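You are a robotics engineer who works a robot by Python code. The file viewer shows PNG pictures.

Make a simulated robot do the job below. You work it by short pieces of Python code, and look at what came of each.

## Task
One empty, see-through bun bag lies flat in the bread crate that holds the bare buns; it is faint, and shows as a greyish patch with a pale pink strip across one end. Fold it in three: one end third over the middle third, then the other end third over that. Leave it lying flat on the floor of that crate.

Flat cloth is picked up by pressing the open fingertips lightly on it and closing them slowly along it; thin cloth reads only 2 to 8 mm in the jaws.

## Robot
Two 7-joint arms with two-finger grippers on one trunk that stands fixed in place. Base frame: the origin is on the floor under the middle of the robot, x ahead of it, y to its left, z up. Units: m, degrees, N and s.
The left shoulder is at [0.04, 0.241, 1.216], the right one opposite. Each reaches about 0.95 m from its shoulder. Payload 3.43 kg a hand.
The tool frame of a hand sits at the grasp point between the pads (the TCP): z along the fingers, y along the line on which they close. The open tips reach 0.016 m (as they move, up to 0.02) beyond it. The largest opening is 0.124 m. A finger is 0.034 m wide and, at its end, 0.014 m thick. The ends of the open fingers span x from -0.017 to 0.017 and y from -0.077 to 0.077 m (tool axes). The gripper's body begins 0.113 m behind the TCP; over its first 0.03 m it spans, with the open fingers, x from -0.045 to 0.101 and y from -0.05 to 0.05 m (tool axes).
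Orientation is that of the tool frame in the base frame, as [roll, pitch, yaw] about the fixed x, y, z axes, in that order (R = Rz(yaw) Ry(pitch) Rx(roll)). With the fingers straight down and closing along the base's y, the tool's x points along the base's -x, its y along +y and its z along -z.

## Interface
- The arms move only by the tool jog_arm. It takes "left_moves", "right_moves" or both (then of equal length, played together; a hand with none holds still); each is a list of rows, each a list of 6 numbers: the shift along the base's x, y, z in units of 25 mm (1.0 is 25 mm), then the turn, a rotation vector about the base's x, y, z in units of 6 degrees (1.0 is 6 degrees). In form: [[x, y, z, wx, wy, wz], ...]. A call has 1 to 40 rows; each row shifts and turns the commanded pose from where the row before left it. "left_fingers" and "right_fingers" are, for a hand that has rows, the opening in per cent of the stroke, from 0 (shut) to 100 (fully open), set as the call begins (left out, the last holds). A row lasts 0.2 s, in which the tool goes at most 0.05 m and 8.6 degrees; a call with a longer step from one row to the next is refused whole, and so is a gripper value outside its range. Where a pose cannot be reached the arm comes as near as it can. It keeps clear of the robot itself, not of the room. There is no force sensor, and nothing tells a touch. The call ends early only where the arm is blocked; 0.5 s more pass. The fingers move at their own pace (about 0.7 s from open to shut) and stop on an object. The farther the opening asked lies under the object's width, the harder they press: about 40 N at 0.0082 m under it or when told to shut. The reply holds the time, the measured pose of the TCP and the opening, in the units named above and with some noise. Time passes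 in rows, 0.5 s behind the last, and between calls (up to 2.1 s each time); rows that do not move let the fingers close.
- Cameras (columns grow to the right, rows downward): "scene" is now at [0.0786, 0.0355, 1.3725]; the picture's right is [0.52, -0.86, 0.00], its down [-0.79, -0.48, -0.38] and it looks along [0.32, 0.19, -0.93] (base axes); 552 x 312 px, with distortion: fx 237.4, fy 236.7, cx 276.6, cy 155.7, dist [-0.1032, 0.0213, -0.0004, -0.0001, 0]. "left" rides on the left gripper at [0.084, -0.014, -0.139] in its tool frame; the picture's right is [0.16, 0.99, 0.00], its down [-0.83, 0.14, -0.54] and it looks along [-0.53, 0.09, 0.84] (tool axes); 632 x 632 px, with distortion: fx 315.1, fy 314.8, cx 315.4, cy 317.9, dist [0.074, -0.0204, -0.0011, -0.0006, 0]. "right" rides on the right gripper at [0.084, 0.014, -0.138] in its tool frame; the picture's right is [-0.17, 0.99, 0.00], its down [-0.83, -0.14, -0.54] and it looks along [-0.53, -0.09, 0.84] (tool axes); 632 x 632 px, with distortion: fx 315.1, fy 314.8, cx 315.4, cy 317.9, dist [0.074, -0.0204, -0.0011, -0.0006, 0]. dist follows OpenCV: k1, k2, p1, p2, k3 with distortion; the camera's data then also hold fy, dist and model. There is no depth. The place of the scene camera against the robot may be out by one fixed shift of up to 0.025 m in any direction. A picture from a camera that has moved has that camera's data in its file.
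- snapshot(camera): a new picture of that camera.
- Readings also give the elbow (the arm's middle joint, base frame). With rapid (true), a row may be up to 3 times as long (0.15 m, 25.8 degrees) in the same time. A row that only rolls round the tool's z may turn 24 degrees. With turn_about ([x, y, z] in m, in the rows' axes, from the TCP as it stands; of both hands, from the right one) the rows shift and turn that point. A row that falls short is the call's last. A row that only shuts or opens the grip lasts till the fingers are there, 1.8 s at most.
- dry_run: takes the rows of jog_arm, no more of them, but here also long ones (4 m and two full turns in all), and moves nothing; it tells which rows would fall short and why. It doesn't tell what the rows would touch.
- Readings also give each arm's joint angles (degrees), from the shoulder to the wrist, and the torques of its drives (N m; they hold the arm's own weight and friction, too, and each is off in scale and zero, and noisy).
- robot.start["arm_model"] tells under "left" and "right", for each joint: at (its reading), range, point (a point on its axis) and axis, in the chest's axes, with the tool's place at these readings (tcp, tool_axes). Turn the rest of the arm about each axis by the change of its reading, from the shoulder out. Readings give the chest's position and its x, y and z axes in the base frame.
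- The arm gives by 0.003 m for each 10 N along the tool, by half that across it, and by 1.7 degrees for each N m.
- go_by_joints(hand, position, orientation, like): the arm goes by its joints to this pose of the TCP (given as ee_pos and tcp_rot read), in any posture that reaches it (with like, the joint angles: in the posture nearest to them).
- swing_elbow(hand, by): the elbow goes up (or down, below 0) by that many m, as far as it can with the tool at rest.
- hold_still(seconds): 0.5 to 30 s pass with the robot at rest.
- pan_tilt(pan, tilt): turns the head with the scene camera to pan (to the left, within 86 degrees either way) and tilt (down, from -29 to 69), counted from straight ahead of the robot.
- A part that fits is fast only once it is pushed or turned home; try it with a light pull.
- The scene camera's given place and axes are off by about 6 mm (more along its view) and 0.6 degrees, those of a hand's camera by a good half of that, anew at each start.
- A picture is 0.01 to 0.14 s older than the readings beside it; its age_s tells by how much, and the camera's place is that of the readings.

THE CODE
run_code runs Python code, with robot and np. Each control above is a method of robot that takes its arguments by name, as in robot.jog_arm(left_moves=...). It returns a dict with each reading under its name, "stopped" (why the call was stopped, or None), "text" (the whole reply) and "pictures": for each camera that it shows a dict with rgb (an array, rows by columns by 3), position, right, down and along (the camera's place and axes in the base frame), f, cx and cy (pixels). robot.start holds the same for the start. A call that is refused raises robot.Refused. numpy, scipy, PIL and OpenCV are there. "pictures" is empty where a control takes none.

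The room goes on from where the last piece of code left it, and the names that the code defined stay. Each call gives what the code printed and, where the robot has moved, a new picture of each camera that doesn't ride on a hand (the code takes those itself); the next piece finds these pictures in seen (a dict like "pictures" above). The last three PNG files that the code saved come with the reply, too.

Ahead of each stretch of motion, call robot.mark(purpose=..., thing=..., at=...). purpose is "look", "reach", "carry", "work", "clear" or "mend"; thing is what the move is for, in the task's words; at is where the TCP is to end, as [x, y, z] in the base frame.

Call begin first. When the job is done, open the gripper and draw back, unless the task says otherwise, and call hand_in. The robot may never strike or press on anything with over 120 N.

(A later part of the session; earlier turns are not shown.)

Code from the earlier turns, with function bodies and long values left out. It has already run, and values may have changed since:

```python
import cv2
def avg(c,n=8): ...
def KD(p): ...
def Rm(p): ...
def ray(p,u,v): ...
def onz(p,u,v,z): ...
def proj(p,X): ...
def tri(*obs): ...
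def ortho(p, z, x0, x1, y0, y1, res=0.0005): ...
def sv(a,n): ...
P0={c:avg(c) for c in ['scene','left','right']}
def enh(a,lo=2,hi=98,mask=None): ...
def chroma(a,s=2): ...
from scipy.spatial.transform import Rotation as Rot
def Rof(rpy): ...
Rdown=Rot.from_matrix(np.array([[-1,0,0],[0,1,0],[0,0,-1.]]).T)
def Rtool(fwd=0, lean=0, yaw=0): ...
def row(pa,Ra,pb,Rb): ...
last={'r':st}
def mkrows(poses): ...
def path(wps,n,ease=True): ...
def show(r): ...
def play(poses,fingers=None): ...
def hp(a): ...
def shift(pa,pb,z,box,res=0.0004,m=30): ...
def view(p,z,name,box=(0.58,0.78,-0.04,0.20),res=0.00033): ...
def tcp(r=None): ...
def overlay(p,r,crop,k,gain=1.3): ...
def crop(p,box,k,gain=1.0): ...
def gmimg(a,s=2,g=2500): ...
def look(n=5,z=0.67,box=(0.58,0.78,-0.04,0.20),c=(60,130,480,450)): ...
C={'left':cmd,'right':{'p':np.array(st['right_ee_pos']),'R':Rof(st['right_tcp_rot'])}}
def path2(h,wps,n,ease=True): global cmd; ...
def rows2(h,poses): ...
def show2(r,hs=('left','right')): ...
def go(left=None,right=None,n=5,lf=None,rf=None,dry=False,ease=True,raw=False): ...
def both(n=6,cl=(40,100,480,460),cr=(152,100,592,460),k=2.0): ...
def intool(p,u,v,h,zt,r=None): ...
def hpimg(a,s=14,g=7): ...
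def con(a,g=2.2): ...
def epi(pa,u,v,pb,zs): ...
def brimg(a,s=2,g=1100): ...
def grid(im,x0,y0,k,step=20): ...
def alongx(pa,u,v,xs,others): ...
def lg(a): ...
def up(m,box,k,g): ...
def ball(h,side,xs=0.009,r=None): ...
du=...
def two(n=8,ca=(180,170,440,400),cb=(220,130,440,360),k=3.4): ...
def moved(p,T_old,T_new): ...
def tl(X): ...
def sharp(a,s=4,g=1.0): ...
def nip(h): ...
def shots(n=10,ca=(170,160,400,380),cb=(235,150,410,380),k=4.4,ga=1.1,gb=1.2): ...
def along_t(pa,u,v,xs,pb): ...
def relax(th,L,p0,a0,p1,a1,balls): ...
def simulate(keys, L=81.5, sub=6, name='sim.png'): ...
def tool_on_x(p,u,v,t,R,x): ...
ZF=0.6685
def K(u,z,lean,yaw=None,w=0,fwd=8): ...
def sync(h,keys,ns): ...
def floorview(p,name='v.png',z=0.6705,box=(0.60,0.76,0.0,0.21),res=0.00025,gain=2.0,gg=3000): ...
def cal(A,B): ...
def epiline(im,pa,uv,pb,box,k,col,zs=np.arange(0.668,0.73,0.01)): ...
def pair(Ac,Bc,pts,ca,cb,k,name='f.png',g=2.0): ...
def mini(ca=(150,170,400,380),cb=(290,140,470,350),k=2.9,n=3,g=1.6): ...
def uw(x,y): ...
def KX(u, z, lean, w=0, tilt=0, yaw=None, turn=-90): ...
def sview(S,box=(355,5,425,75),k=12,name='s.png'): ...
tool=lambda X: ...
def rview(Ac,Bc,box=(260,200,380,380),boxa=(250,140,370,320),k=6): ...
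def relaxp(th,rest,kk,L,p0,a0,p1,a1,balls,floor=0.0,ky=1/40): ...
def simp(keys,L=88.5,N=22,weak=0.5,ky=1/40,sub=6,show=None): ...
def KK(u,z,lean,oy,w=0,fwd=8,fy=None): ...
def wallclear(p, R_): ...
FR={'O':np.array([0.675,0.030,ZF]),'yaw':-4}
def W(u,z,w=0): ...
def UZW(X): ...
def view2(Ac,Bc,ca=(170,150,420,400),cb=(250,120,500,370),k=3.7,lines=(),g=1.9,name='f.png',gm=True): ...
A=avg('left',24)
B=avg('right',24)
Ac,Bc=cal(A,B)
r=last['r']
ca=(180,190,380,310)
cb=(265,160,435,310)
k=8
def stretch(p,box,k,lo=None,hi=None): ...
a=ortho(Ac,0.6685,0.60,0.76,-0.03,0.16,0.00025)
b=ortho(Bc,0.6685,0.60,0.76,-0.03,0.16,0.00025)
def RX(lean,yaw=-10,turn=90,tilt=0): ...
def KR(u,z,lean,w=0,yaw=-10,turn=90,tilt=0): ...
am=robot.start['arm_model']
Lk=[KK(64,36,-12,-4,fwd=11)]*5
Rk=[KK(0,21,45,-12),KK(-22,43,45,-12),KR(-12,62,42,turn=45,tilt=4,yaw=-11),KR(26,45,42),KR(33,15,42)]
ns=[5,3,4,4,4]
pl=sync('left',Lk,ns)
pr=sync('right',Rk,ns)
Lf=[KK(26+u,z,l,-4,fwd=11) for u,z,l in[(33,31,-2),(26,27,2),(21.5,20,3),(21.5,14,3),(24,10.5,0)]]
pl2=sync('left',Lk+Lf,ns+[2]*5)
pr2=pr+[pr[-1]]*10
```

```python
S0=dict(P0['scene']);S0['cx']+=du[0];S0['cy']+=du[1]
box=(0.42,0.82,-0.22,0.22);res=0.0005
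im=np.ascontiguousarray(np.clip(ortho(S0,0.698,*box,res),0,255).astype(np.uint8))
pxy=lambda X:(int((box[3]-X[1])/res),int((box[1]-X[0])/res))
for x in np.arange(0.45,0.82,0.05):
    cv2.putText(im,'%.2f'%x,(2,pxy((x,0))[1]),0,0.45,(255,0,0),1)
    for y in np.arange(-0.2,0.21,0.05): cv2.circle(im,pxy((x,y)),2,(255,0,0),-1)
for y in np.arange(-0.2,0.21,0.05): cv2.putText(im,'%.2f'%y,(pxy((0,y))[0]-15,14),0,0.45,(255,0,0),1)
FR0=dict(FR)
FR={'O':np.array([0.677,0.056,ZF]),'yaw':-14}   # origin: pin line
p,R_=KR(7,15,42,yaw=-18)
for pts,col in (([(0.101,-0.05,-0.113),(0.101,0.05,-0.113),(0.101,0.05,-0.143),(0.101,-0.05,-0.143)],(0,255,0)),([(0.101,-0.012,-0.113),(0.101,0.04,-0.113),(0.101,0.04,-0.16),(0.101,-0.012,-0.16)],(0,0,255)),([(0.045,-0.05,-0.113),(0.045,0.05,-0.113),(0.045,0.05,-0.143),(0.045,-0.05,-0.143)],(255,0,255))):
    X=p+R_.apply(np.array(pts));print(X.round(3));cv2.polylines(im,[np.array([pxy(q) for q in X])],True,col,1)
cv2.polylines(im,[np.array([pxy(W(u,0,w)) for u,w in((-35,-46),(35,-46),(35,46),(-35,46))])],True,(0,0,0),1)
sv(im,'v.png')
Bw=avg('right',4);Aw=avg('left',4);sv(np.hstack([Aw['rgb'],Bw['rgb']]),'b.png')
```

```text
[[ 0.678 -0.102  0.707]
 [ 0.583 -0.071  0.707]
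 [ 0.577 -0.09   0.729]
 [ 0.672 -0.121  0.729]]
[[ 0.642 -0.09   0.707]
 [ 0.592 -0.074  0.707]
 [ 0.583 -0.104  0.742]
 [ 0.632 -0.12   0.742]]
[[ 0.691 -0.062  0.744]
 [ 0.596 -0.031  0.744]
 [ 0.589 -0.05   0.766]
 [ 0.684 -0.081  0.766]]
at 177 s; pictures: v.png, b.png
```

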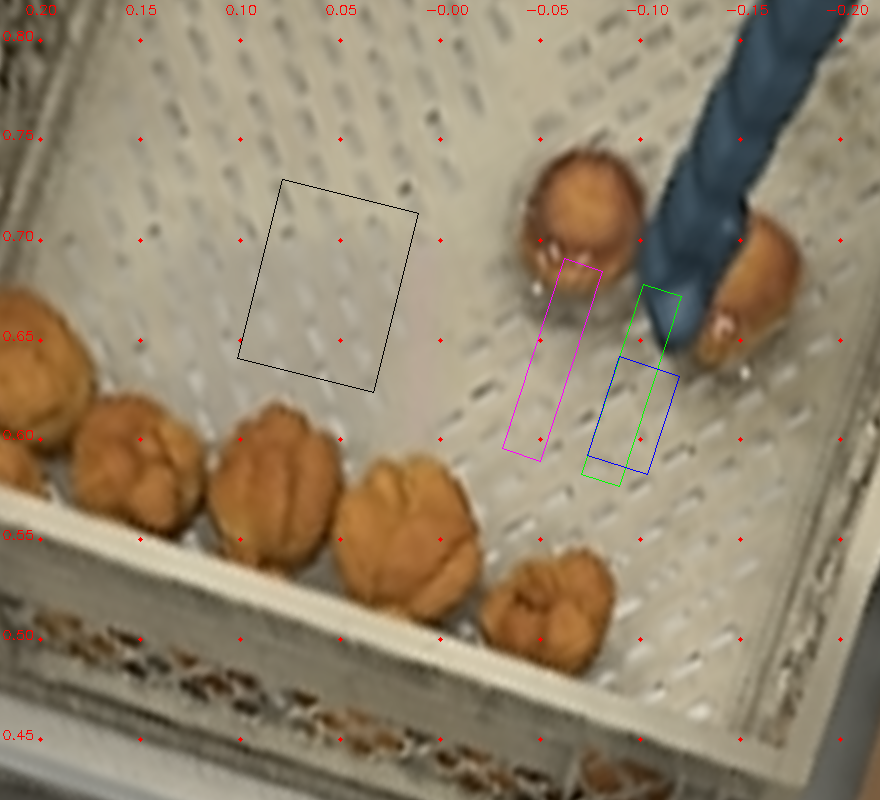

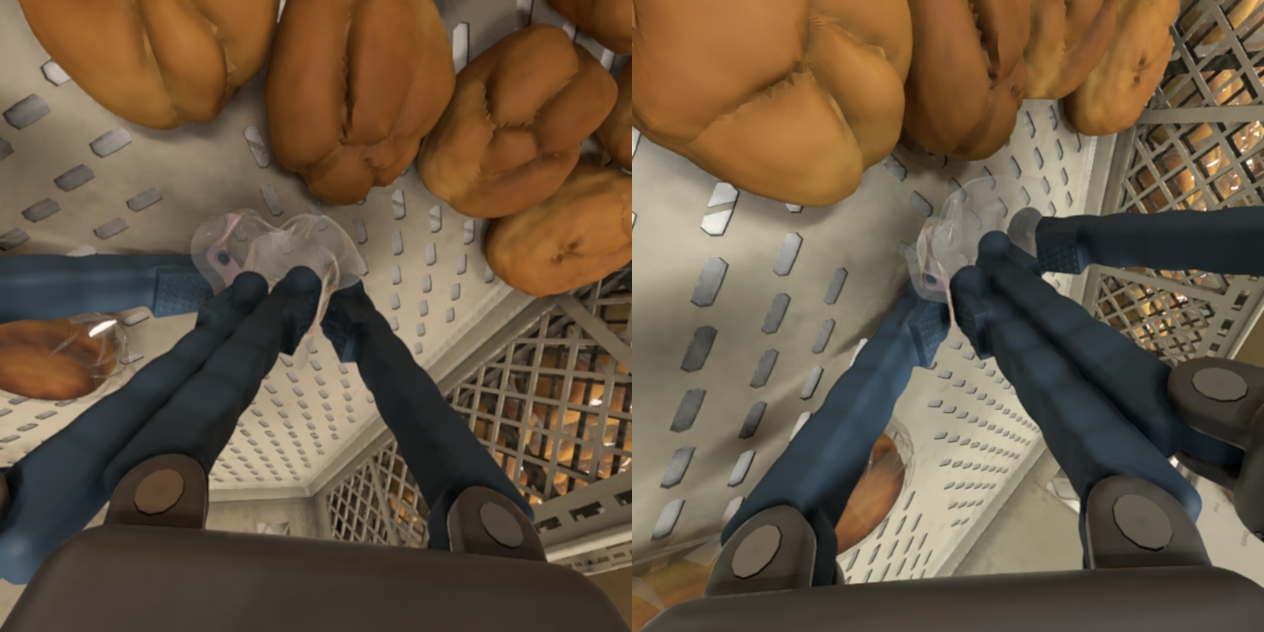

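```python
FR1=dict(FR)
FR=FR0;L0=KK(69,35,-13,-4,fwd=11);R1=KK(-23,44,45,-12)
FR=FR1
L1=KK(40,33,-12,-14,fwd=11,w=0)
Rk=[KK(0,0,0,0)]*0+[(C['right']['p'].copy(),C['right']['R']),R1,KR(-36,62,43,turn=45,tilt=4,yaw=-15,w=2),KR(-4,48,42,yaw=-18),KR(7,15,42,yaw=-18)]
Lk=[L0,L0,(0.5*(L0[0]+L1[0]),Rtool(11,-12.5,-9)),L1,L1]
ns=[5,3,4,4,4]
Lf=[KK(u,z,l,-14,fwd=11) for u,z,l in[(33,31,-2),(26,27,2),(21.5,20,3),(21.5,14,3),(24,10.5,0)]]
pl2=sync('left',Lk+Lf,ns+[2]*5);pr=sync('right',Rk,ns);pr2=pr+[pr[-1]]*10
go(left=pl2,right=pr2,raw=True,dry=True)
print([(wallclear(*a_)[0],wallclear(*b_)[1]) for a_,b_ in zip(pl2,pr2)])
def lowest(p,R_):
    X=p+R_.apply(np.array([(x,y,z) for x in(-0.045,0.101) for y in(-0.05,0.05) for z in(-0.113,-0.143)]));i=X[:,2].argmin();return X[i].round(3)
for b_ in pr: print(lowest(*b_))
```

```text
every row is in reach
[(79, 18), (62, 18), (47, 18), (34, 18), (23, 18), (23, 18), (23, 17), (23, 19), (23, 20), (24, 25), (24, 32), (24, 37), (25, 43), (25, 54), (26, 68), (26, 75), (26, 74), (26, 72), (26, 68), (26, 61), (40, 61), (56, 61), (64, 61), (72, 61), (76, 61), (78, 61), (78, 61), (78, 61), (74, 61), (69, 61)]
[ 0.538 -0.054  0.73 ]
[ 0.538 -0.054  0.73 ]
[ 0.538 -0.054  0.73 ]
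[ 0.538 -0.054  0.73 ]
[ 0.538 -0.054  0.73 ]
[ 0.537 -0.06   0.734]
[ 0.537 -0.071  0.744]
[ 0.536 -0.077  0.753]
[ 0.544 -0.092  0.749]
[ 0.555 -0.105  0.747]
[ 0.569 -0.115  0.746]
[ 0.586 -0.122  0.745]
[ 0.606 -0.125  0.742]
[ 0.629 -0.123  0.739]
[ 0.652 -0.118  0.738]
[ 0.675 -0.112  0.74 ]
[ 0.676 -0.108  0.734]
[ 0.677 -0.105  0.726]
[ 0.677 -0.103  0.717]
[ 0.678 -0.102  0.707]
at 179 s; pictures: scene
```

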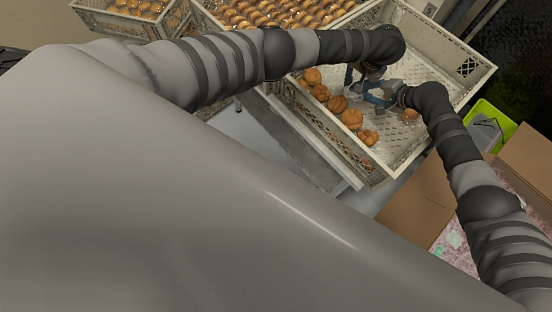

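```python
robot.mark(purpose='mend',thing='bun bag, buckled pink flap',at=L0[0].round(3).tolist())
go(left=[L0],n=5)
A=avg('left',12);B=avg('right',12);Ac,Bc=cal(A,B)
view2(Ac,Bc,g=1.7,ca=(150,150,400,380),cb=(250,120,500,350))
```

```text
t 180.7 stopped None
  left [0.6788, 0.1007, 0.7142] err mm [ 0.6 -0.2  2.1] rot err [-0.2  0.1  0.1] open 0.0015 tau [25.77, 1.43, 7.7, 6.17] q [54.6, 14.2, -61.9, 50.7, 81.7, -77.3, 47.9] elb [0.3459, 0.3049, 1.0184]
at 181 s; pictures: scene, f.png
```

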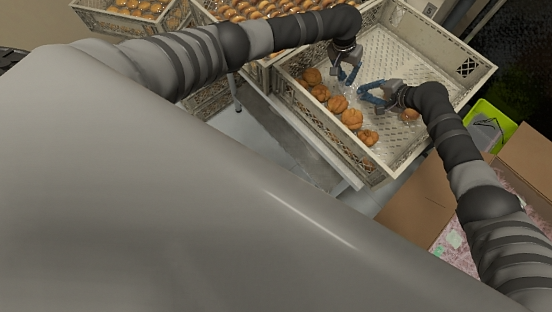

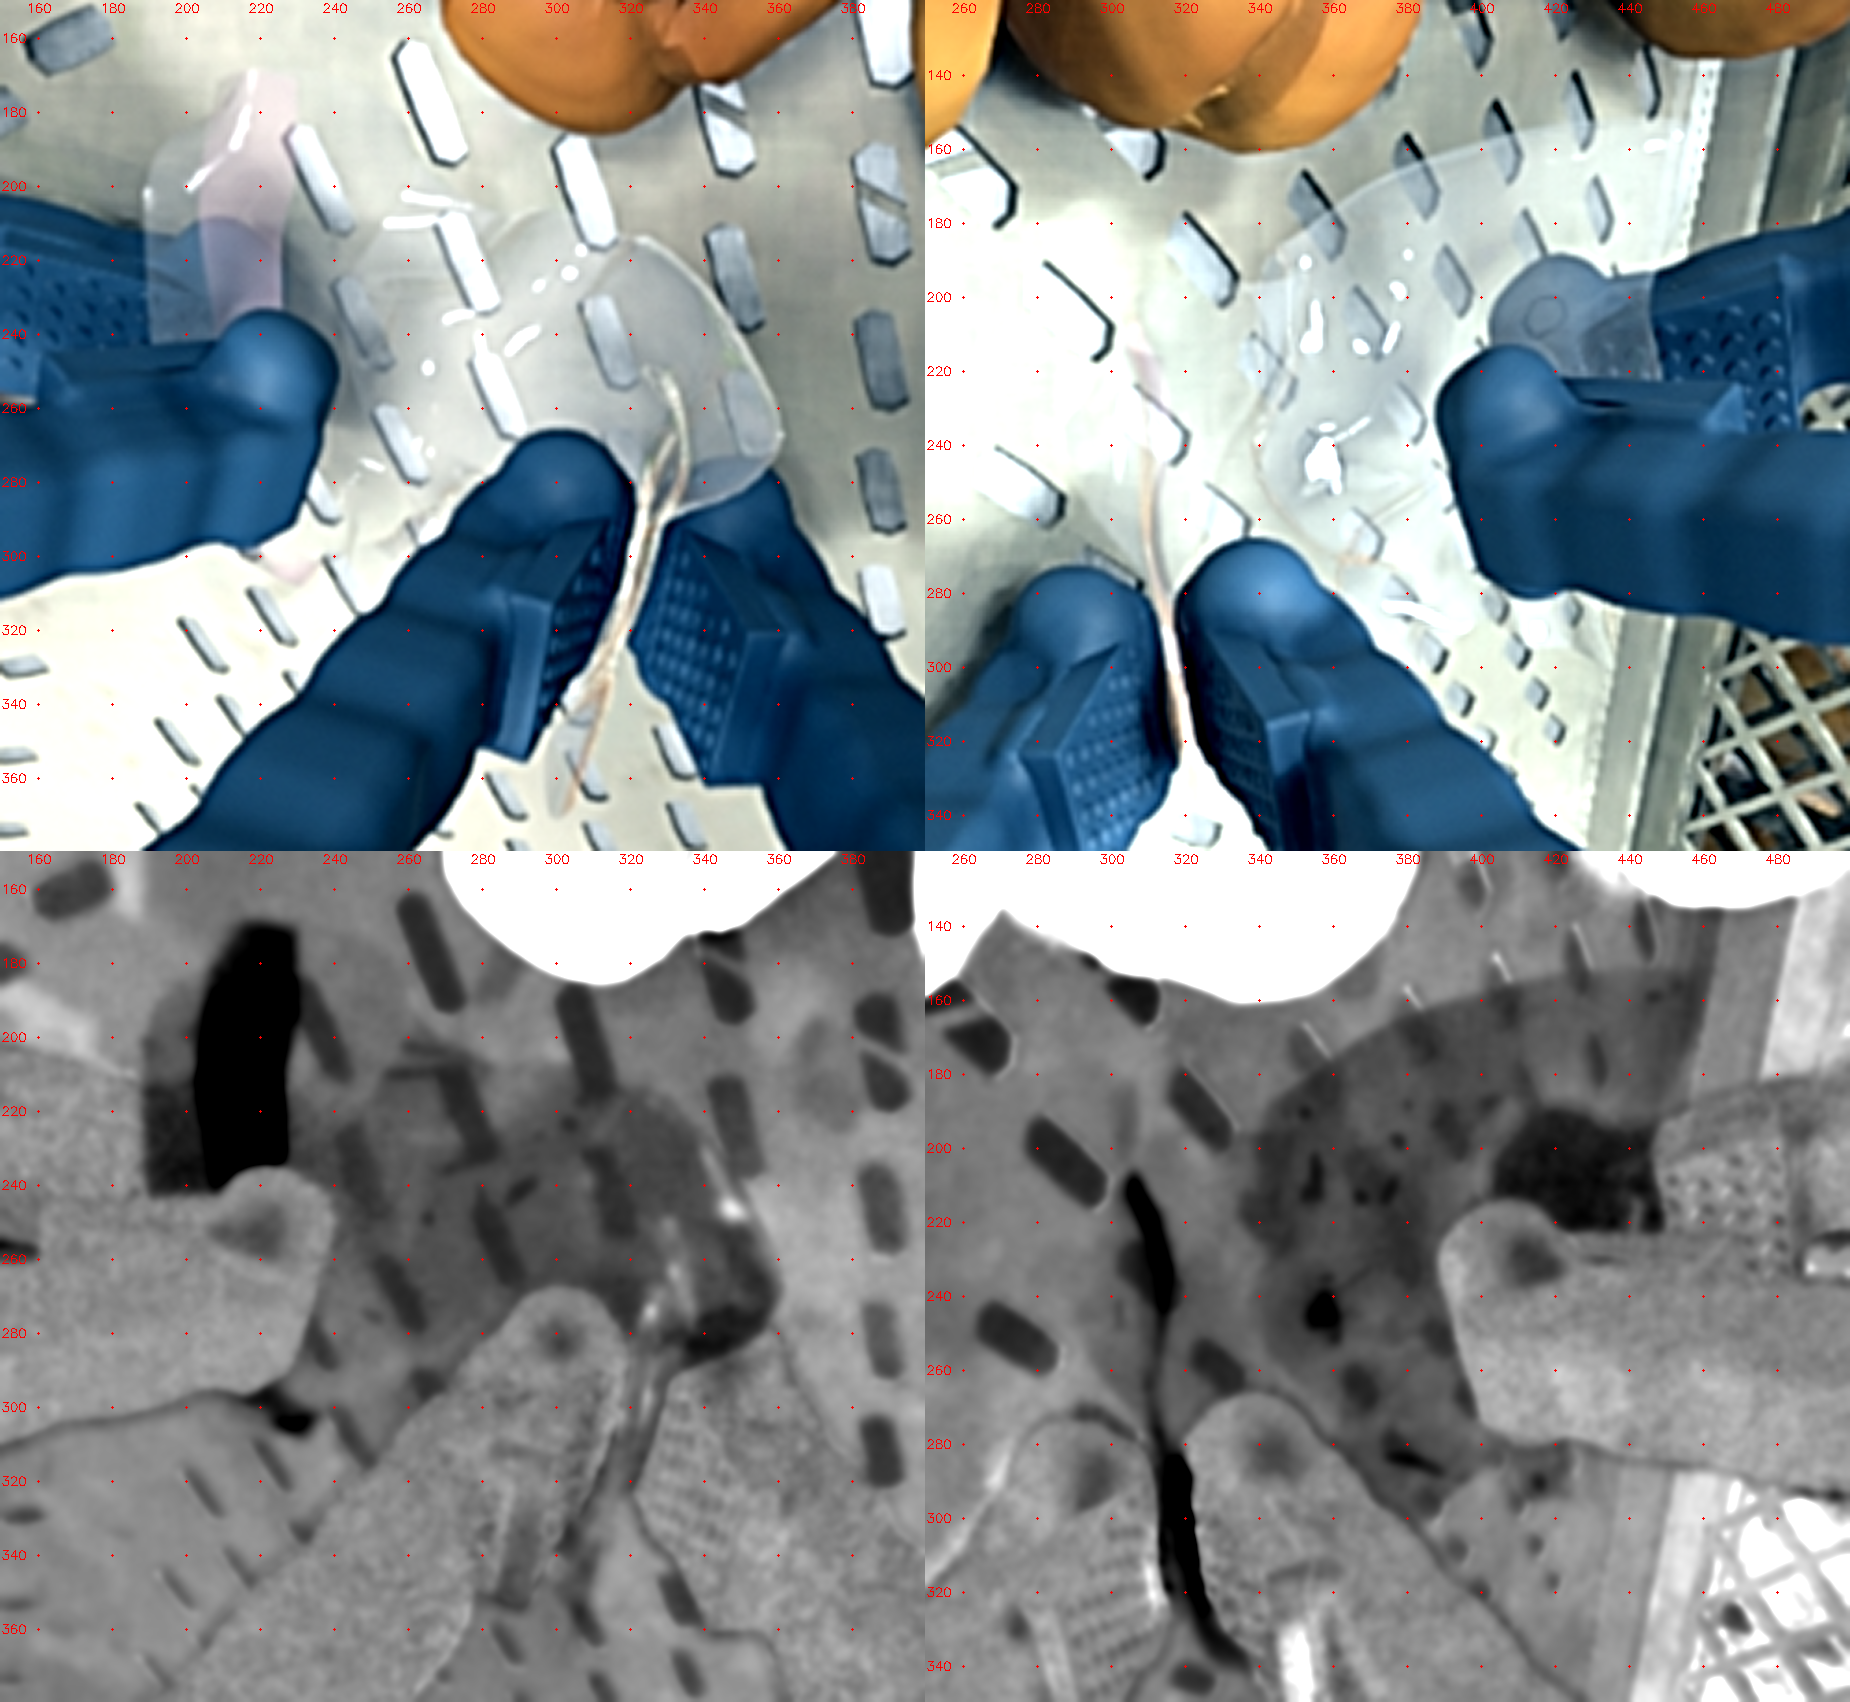

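```python
robot.mark(purpose='clear',thing='pink end of the bun bag',at=R1[0].round(3).tolist())
p0,Rr_=C['right']['p'].copy(),C['right']['R']
ps=[(p0,Rr_)]*3+[(p0+(R1[0]-p0)*s,Rr_) for s in (0.15,0.5,0.85,1.0)]
go(right=ps,raw=True,rf=7)
A=avg('left',12);B=avg('right',12);Ac,Bc=cal(A,B)
view2(Ac,Bc,g=1.7,ca=(150,150,400,380),cb=(230,110,480,340))
```

```text
t 183.4 stopped None
  right [0.6709, 0.0009, 0.7204] err mm [ 0.  -0.3  1.6] rot err [-0.2 -0.2  0.1] open 0.0095 tau [21.99, -0.13, 6.15, 6.23] q [46.3, 14.1, -56.6, 53.2, 95.1, -52.7, 41.8] elb [0.3135, -0.3062, 0.9766]
at 183 s; pictures: scene, f.png
```

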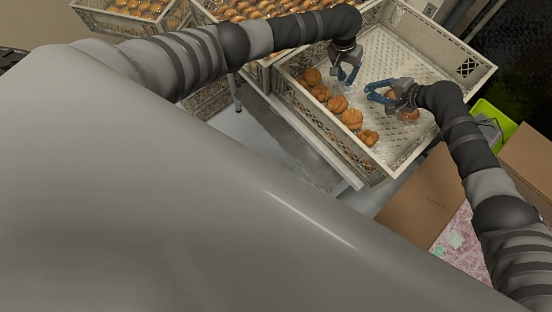

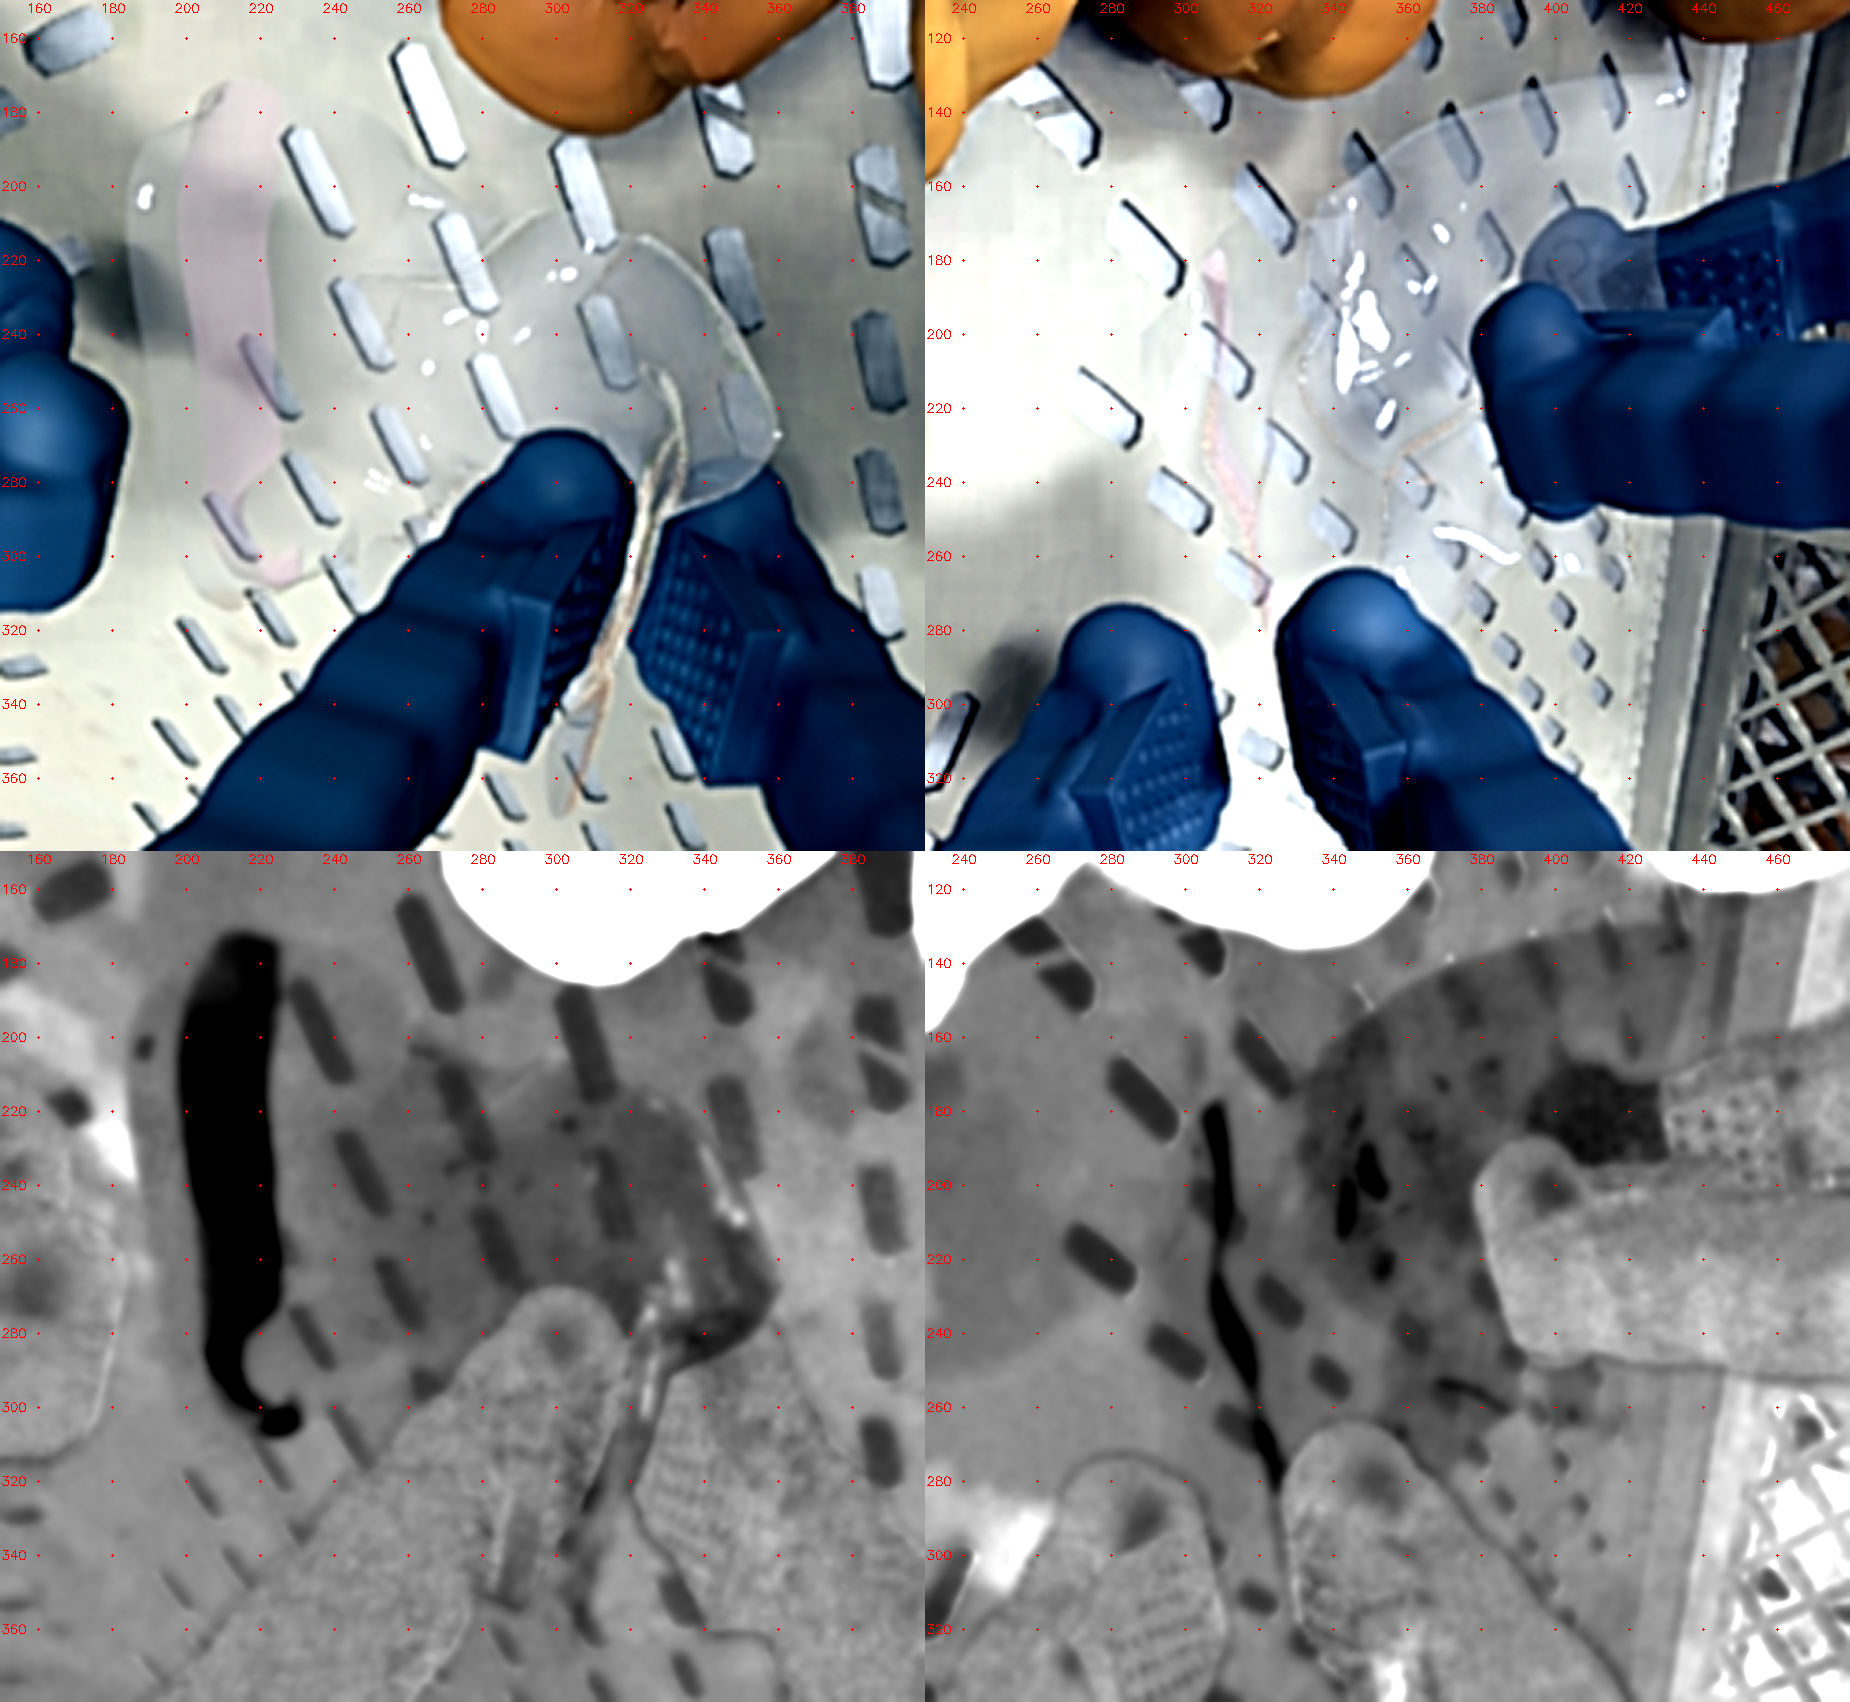

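```python
A=avg('left',30);B=avg('right',30);Ac,Bc=cal(A,B)
def flat(p,box,k,g=3.0,s=25):
    c=crop(p,box,k).astype(np.float32);c=sharp(c,k*1.2,1.0)
    m=(c.mean(2)>100).astype(np.float32)[...,None]
    bg=cv2.GaussianBlur(c*m,(0,0),s*k)/np.maximum(cv2.GaussianBlur(m,(0,0),s*k)[...,None],1e-3)
    return grid(np.clip(150+(c/bg-1)*170*g,0,255),*box[:2],k)
ca=(175,160,370,330);cb=(285,120,450,290);k=5.2
a=flat(Ac,ca,k);b=flat(Bc,cb,k)
cols=[(255,0,0),(0,160,0),(0,0,255),(200,0,200),(0,170,200),(230,120,0),(0,0,0)]
for uv,col in zip([(278,212),(245,222),(215,172),(240,275),(232,303),(318,213)],cols):
    cv2.circle(a,tuple(int(v) for v in (np.array(uv)-ca[:2]+0.5)*k),6,col,1);epiline(b,Ac,uv,Bc,np.array(cb),k,col)
sv(np.hstack([a,b]),'f.png')
```

```text
at 183 s; pictures: f.png
```

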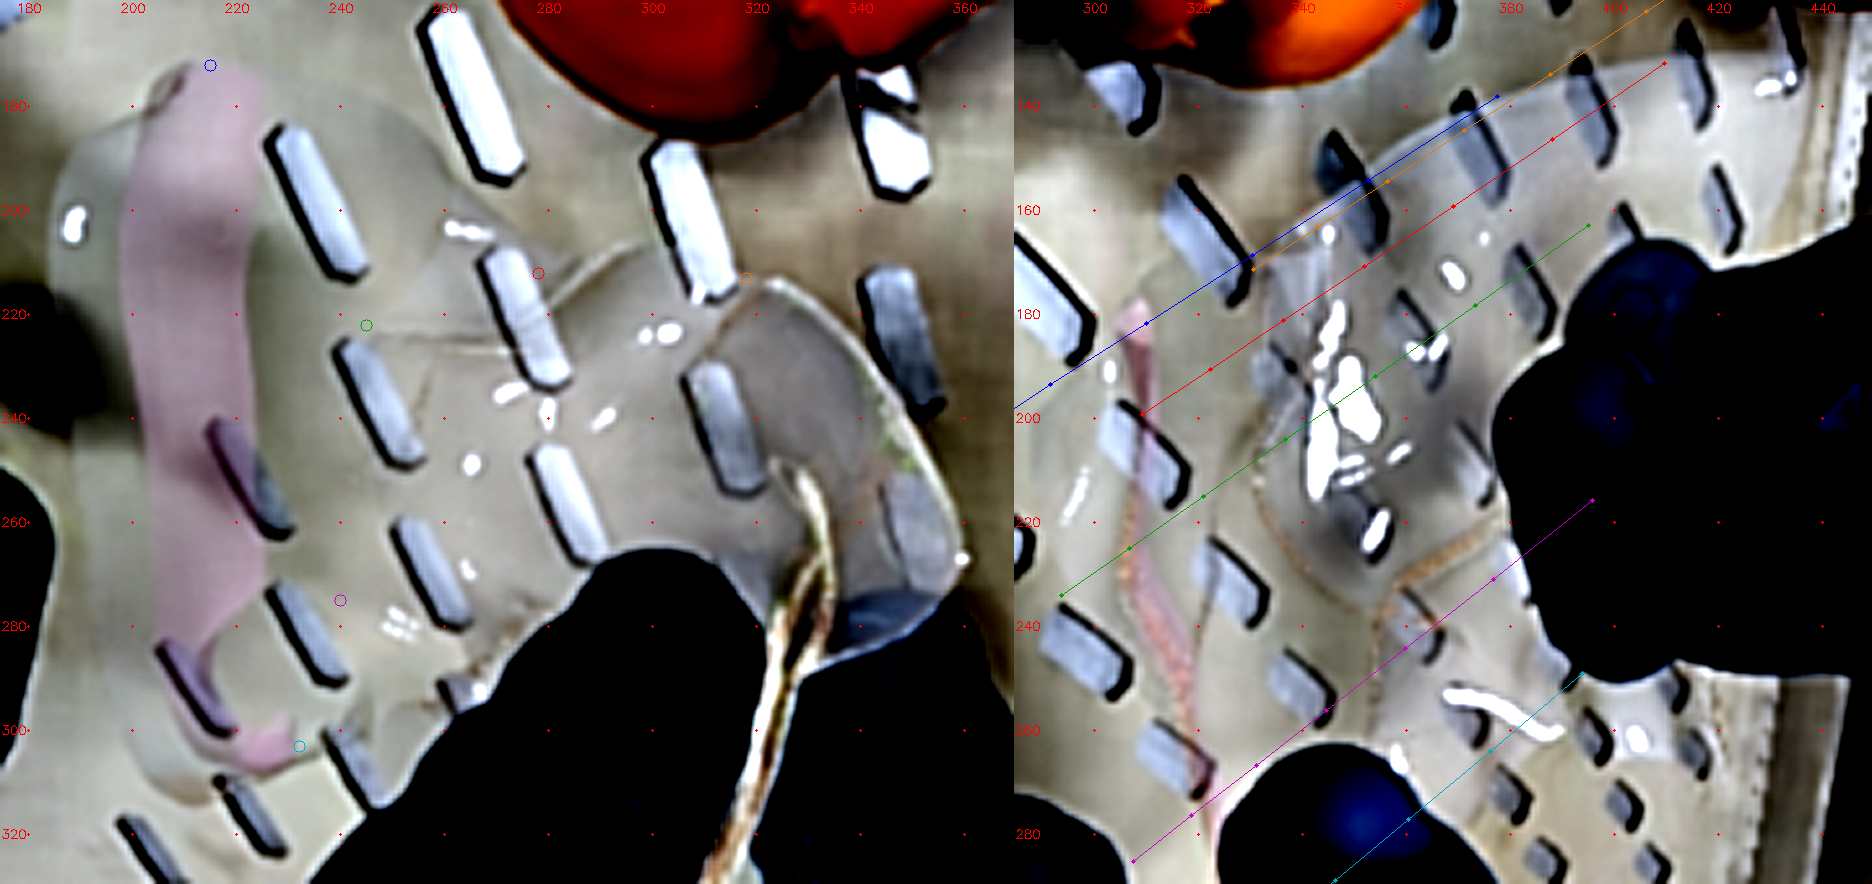

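```python
FR=FR0
for n_,a_,b_ in [('plain corner',(360,265),(436,132)),('strip near',(216,172),(308,177)),('seam',(262,200),(332,170)),('seam2',(283,211),(338,186)),('lip',(245,222),(336,198)),('lip2',(243,240),(331,212)),('lip3',(240,262),(345,231)),('pleat',(262,291),(357,234)),('pleat2',(275,280),(378,220)),('edge',(300,205),(345,157)),('edge2',(320,213),(360,146)),('strip mid',(212,230),(306,226)),('strip b',(215,272),(316,250)),('strip c',(212,292),(321,275)),('fl',(184,200),(294,215)),('slot',(236,199),(290,172))]:
    X,e=tri((Ac,*a_),(Bc,*b_));print(n_,UZW(X),e)
FR=FR1
S=avg('scene',40)
sv(grid(con(sharp(crop(S,(325,60,395,120),14),10),2.0),325,60,14),'s.png')
```

```text
plain corner [ 82.2  53.8 -40.4] [array([ 0.3, -0.7]), array([0.2, 0.5])]
strip near [  7.6  28.8 -50.5] [array([ 0.4, -2.6]), array([1.1, 2.1])]
seam [ 28.4  25.  -42.8] [array([ 0.9, -3.7]), array([1.6, 3. ])]
seam2 [ 36.   17.7 -32.7] [array([-1.2,  3.9]), array([-1.6, -3.3])]
lip [ 22.   30.  -31.5] [array([ 0.8, -2.9]), array([1.4, 2.3])]
lip2 [ 20.   26.8 -21.7] [array([ 1.8, -6.8]), array([3.6, 5.3])]
lip3 [ 21.   33.2 -10.9] [array([ 1.5, -4.6]), array([2.6, 3.5])]
pleat [33.9 31.6  2.2] [array([ 2.8, -8.5]), array([5. , 6.1])]
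pleat2 [42.4 39.6 -8.4] [array([ 0.2, -0.4]), array([0.2, 0.3])]
edge [ 45.5  19.4 -42.1] [array([ 0.5, -1.7]), array([0.6, 1.3])]
edge2 [ 56.5  22.2 -42.8] [array([ 0.8, -2.6]), array([0.9, 2. ])]
strip mid [  2.   24.8 -22.2] [array([ 2.1, -9.2]), array([5.3, 7.3])]
strip b [ 4.4 26.9 -1.6] [array([  3.8, -14.7]), array([ 9.5, 10.8])]
strip c [ 1.6 27.4 14.9] [array([  3.8, -12.4]), array([8.4, 8.9])]
fl [ -8.1  30.8 -36.8] [array([ 1.6, -8.6]), array([4.7, 7. ])]
slot [ 11.4  15.  -42.5] [array([  2.5, -18.9]), array([10. , 15.4])]
at 183 s; pictures: s.png
```

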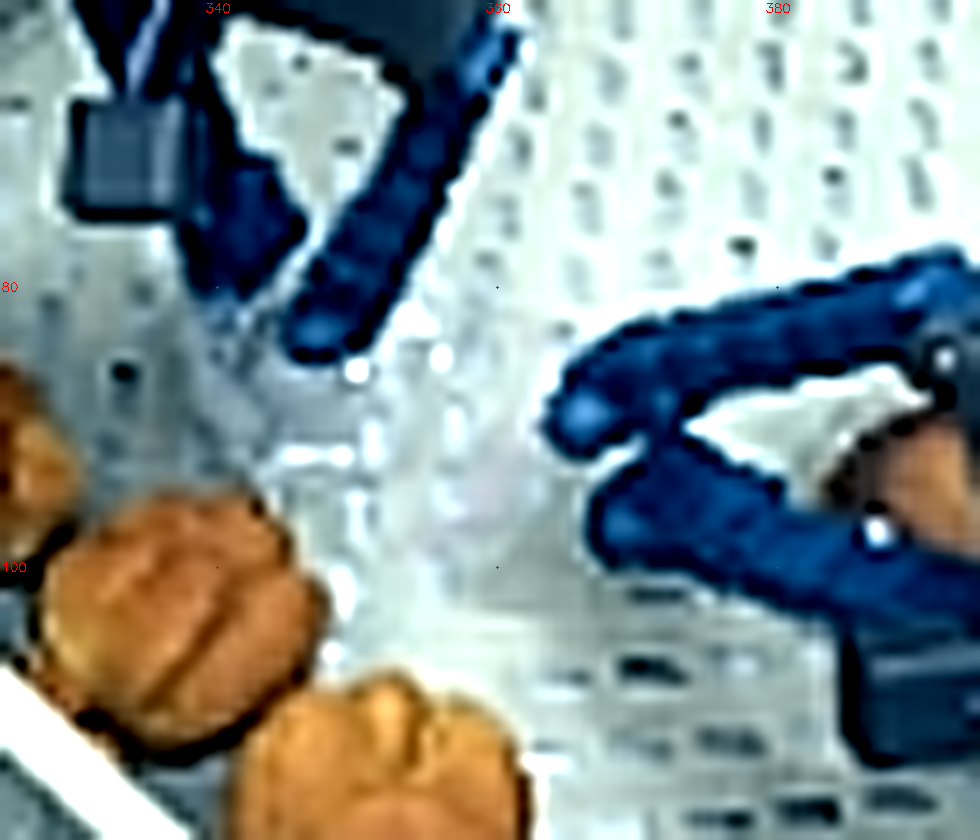

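```python
FR=FR1
L1=KK(42,20,-12,-14,fwd=11,w=-1)
Lm=(0.5*(C['left']['p']+L1[0]),Rtool(11,-12.5,-9))
Rk=[KR(-38,66,43,turn=40,tilt=4,yaw=-15,w=2),KR(3,44,42,yaw=-18,w=-1)]
ns=[4,6]
pl=sync('left',[Lm,L1],ns);pr=sync('right',Rk,ns)
print([(wallclear(*a_)[0],wallclear(*b_)[1]) for a_,b_ in zip(pl,pr)])
for b_ in pr: print(lowest(*b_),[UZW(b_[0]+b_[1].apply([0.009,s*0.032,0.009])) for s in(-1,1)])
t=go(left=pl,right=pr,raw=True,dry=True)
assert 'every row is in reach' in t and min(wallclear(*a_)[0] for a_ in pl)>12
robot.mark(purpose='reach',thing='middle third of the bun bag, to pin it',at=pr[-1][0].round(3).tolist())
go(left=pl,right=pr,raw=True,rf=37)
A=avg('left',12);B=avg('right',12);Ac,Bc=cal(A,B)
sv(np.hstack([A['rgb'],B['rgb']]),'b.png')
view2(Ac,Bc,g=1.7,ca=(150,150,400,380),cb=(190,150,440,380))
```

```text
[(23, 23), (23, 28), (22, 34), (22, 37), (22, 39), (22, 44), (22, 51), (22, 61), (22, 73), (22, 78)]
[ 0.542 -0.09   0.753] [array([-70.2,  29.1,   3.6]), array([-24.7,  72.5,  -8.4])]
[ 0.551 -0.101  0.753] [array([-68.5,  36.7,   7.3]), array([-24.1,  77. , -14.8])]
[ 0.563 -0.111  0.752] [array([-65.4,  42.6,  11.2]), array([-23.3,  78.9, -20.5])]
[ 0.577 -0.118  0.751] [array([-61. ,  46. ,  15.2]), array([-22.5,  77.4, -25.1])]
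[ 0.591 -0.123  0.748] [array([-55.2,  47.3,  18.4]), array([-21. ,  74.3, -28.5])]
[ 0.607 -0.124  0.746] [array([-47.9,  48. ,  21.3]), array([-18.6,  70.2, -31.1])]
[ 0.623 -0.123  0.744] [array([-39.2,  47.8,  24.1]), array([-15.5,  64.8, -32.9])]
[ 0.64  -0.12   0.741] [array([-29.2,  46.3,  26.5]), array([-11.6,  57.7, -34. ])]
[ 0.658 -0.114  0.739] [array([-18. ,  43.1,  28.6]), array([ -6.9,  48.9, -34.1])]
[ 0.676 -0.105  0.736] [array([-5.9, 38. , 30.5]), array([ -1.4,  38. , -33.4])]
every row is in reach
Traceback (most recent call last):
  File "code89", line 12, in <module>
    go(left=pl,right=pr,raw=True,rf=37)
    ~~^^^^^^^^^^^^^^^^^^^^^^^^^^^^^^^^^
  File "code15", line 28, in go
    r=robot.jog_arm(**kw)
Refused: row 1 steps farther than a row can; nothing moved
at 183 s; pictures: scene
```

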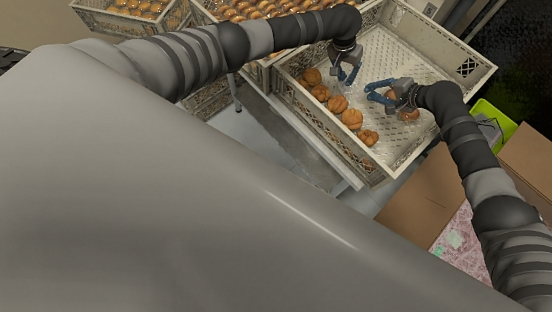

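```python
ns=[5,7]
pl=sync('left',[Lm,L1],ns);pr=sync('right',Rk,ns)
print(np.round([np.linalg.norm(q[3:])*6 for q in rows2('right',pr)],1))
go(left=pl,right=pr,raw=True,rf=37)
A=avg('left',12);B=avg('right',12);Ac,Bc=cal(A,B)
sv(np.hstack([A['rgb'],B['rgb']]),'b.png')
view2(Ac,Bc,g=1.7,ca=(150,150,400,380),cb=(190,150,440,380))
```

```text
[7.6 7.6 7.6 7.6 7.6 6.8 6.8 6.8 6.8 6.8 6.8 6.8]
t 186.4 stopped None
  left [0.6854, 0.0992, 0.6992] err mm [0.4 0.  2.1] rot err [-0.1  0.4  0.1] open 0.0015 tau [27.22, 0.38, 6.25, 5.99] q [56.3, 9.2, -60.7, 38.8, 84.1, -76.4, 30.4] elb [0.3532, 0.2748, 1.025]
  right [0.6753, 0.0525, 0.72] err mm [ 0.4 -0.9  0.8] rot err [0.1 0.  0.2] open 0.046 tau [23.84, -2.4, 4.57, 6.55] q [51.0, 3.9, -55.8, 39.9, 95.5, -58.3, -44.6] elb [0.3365, -0.2426, 1.0]
at 186 s; pictures: scene, b.png, f.png
```

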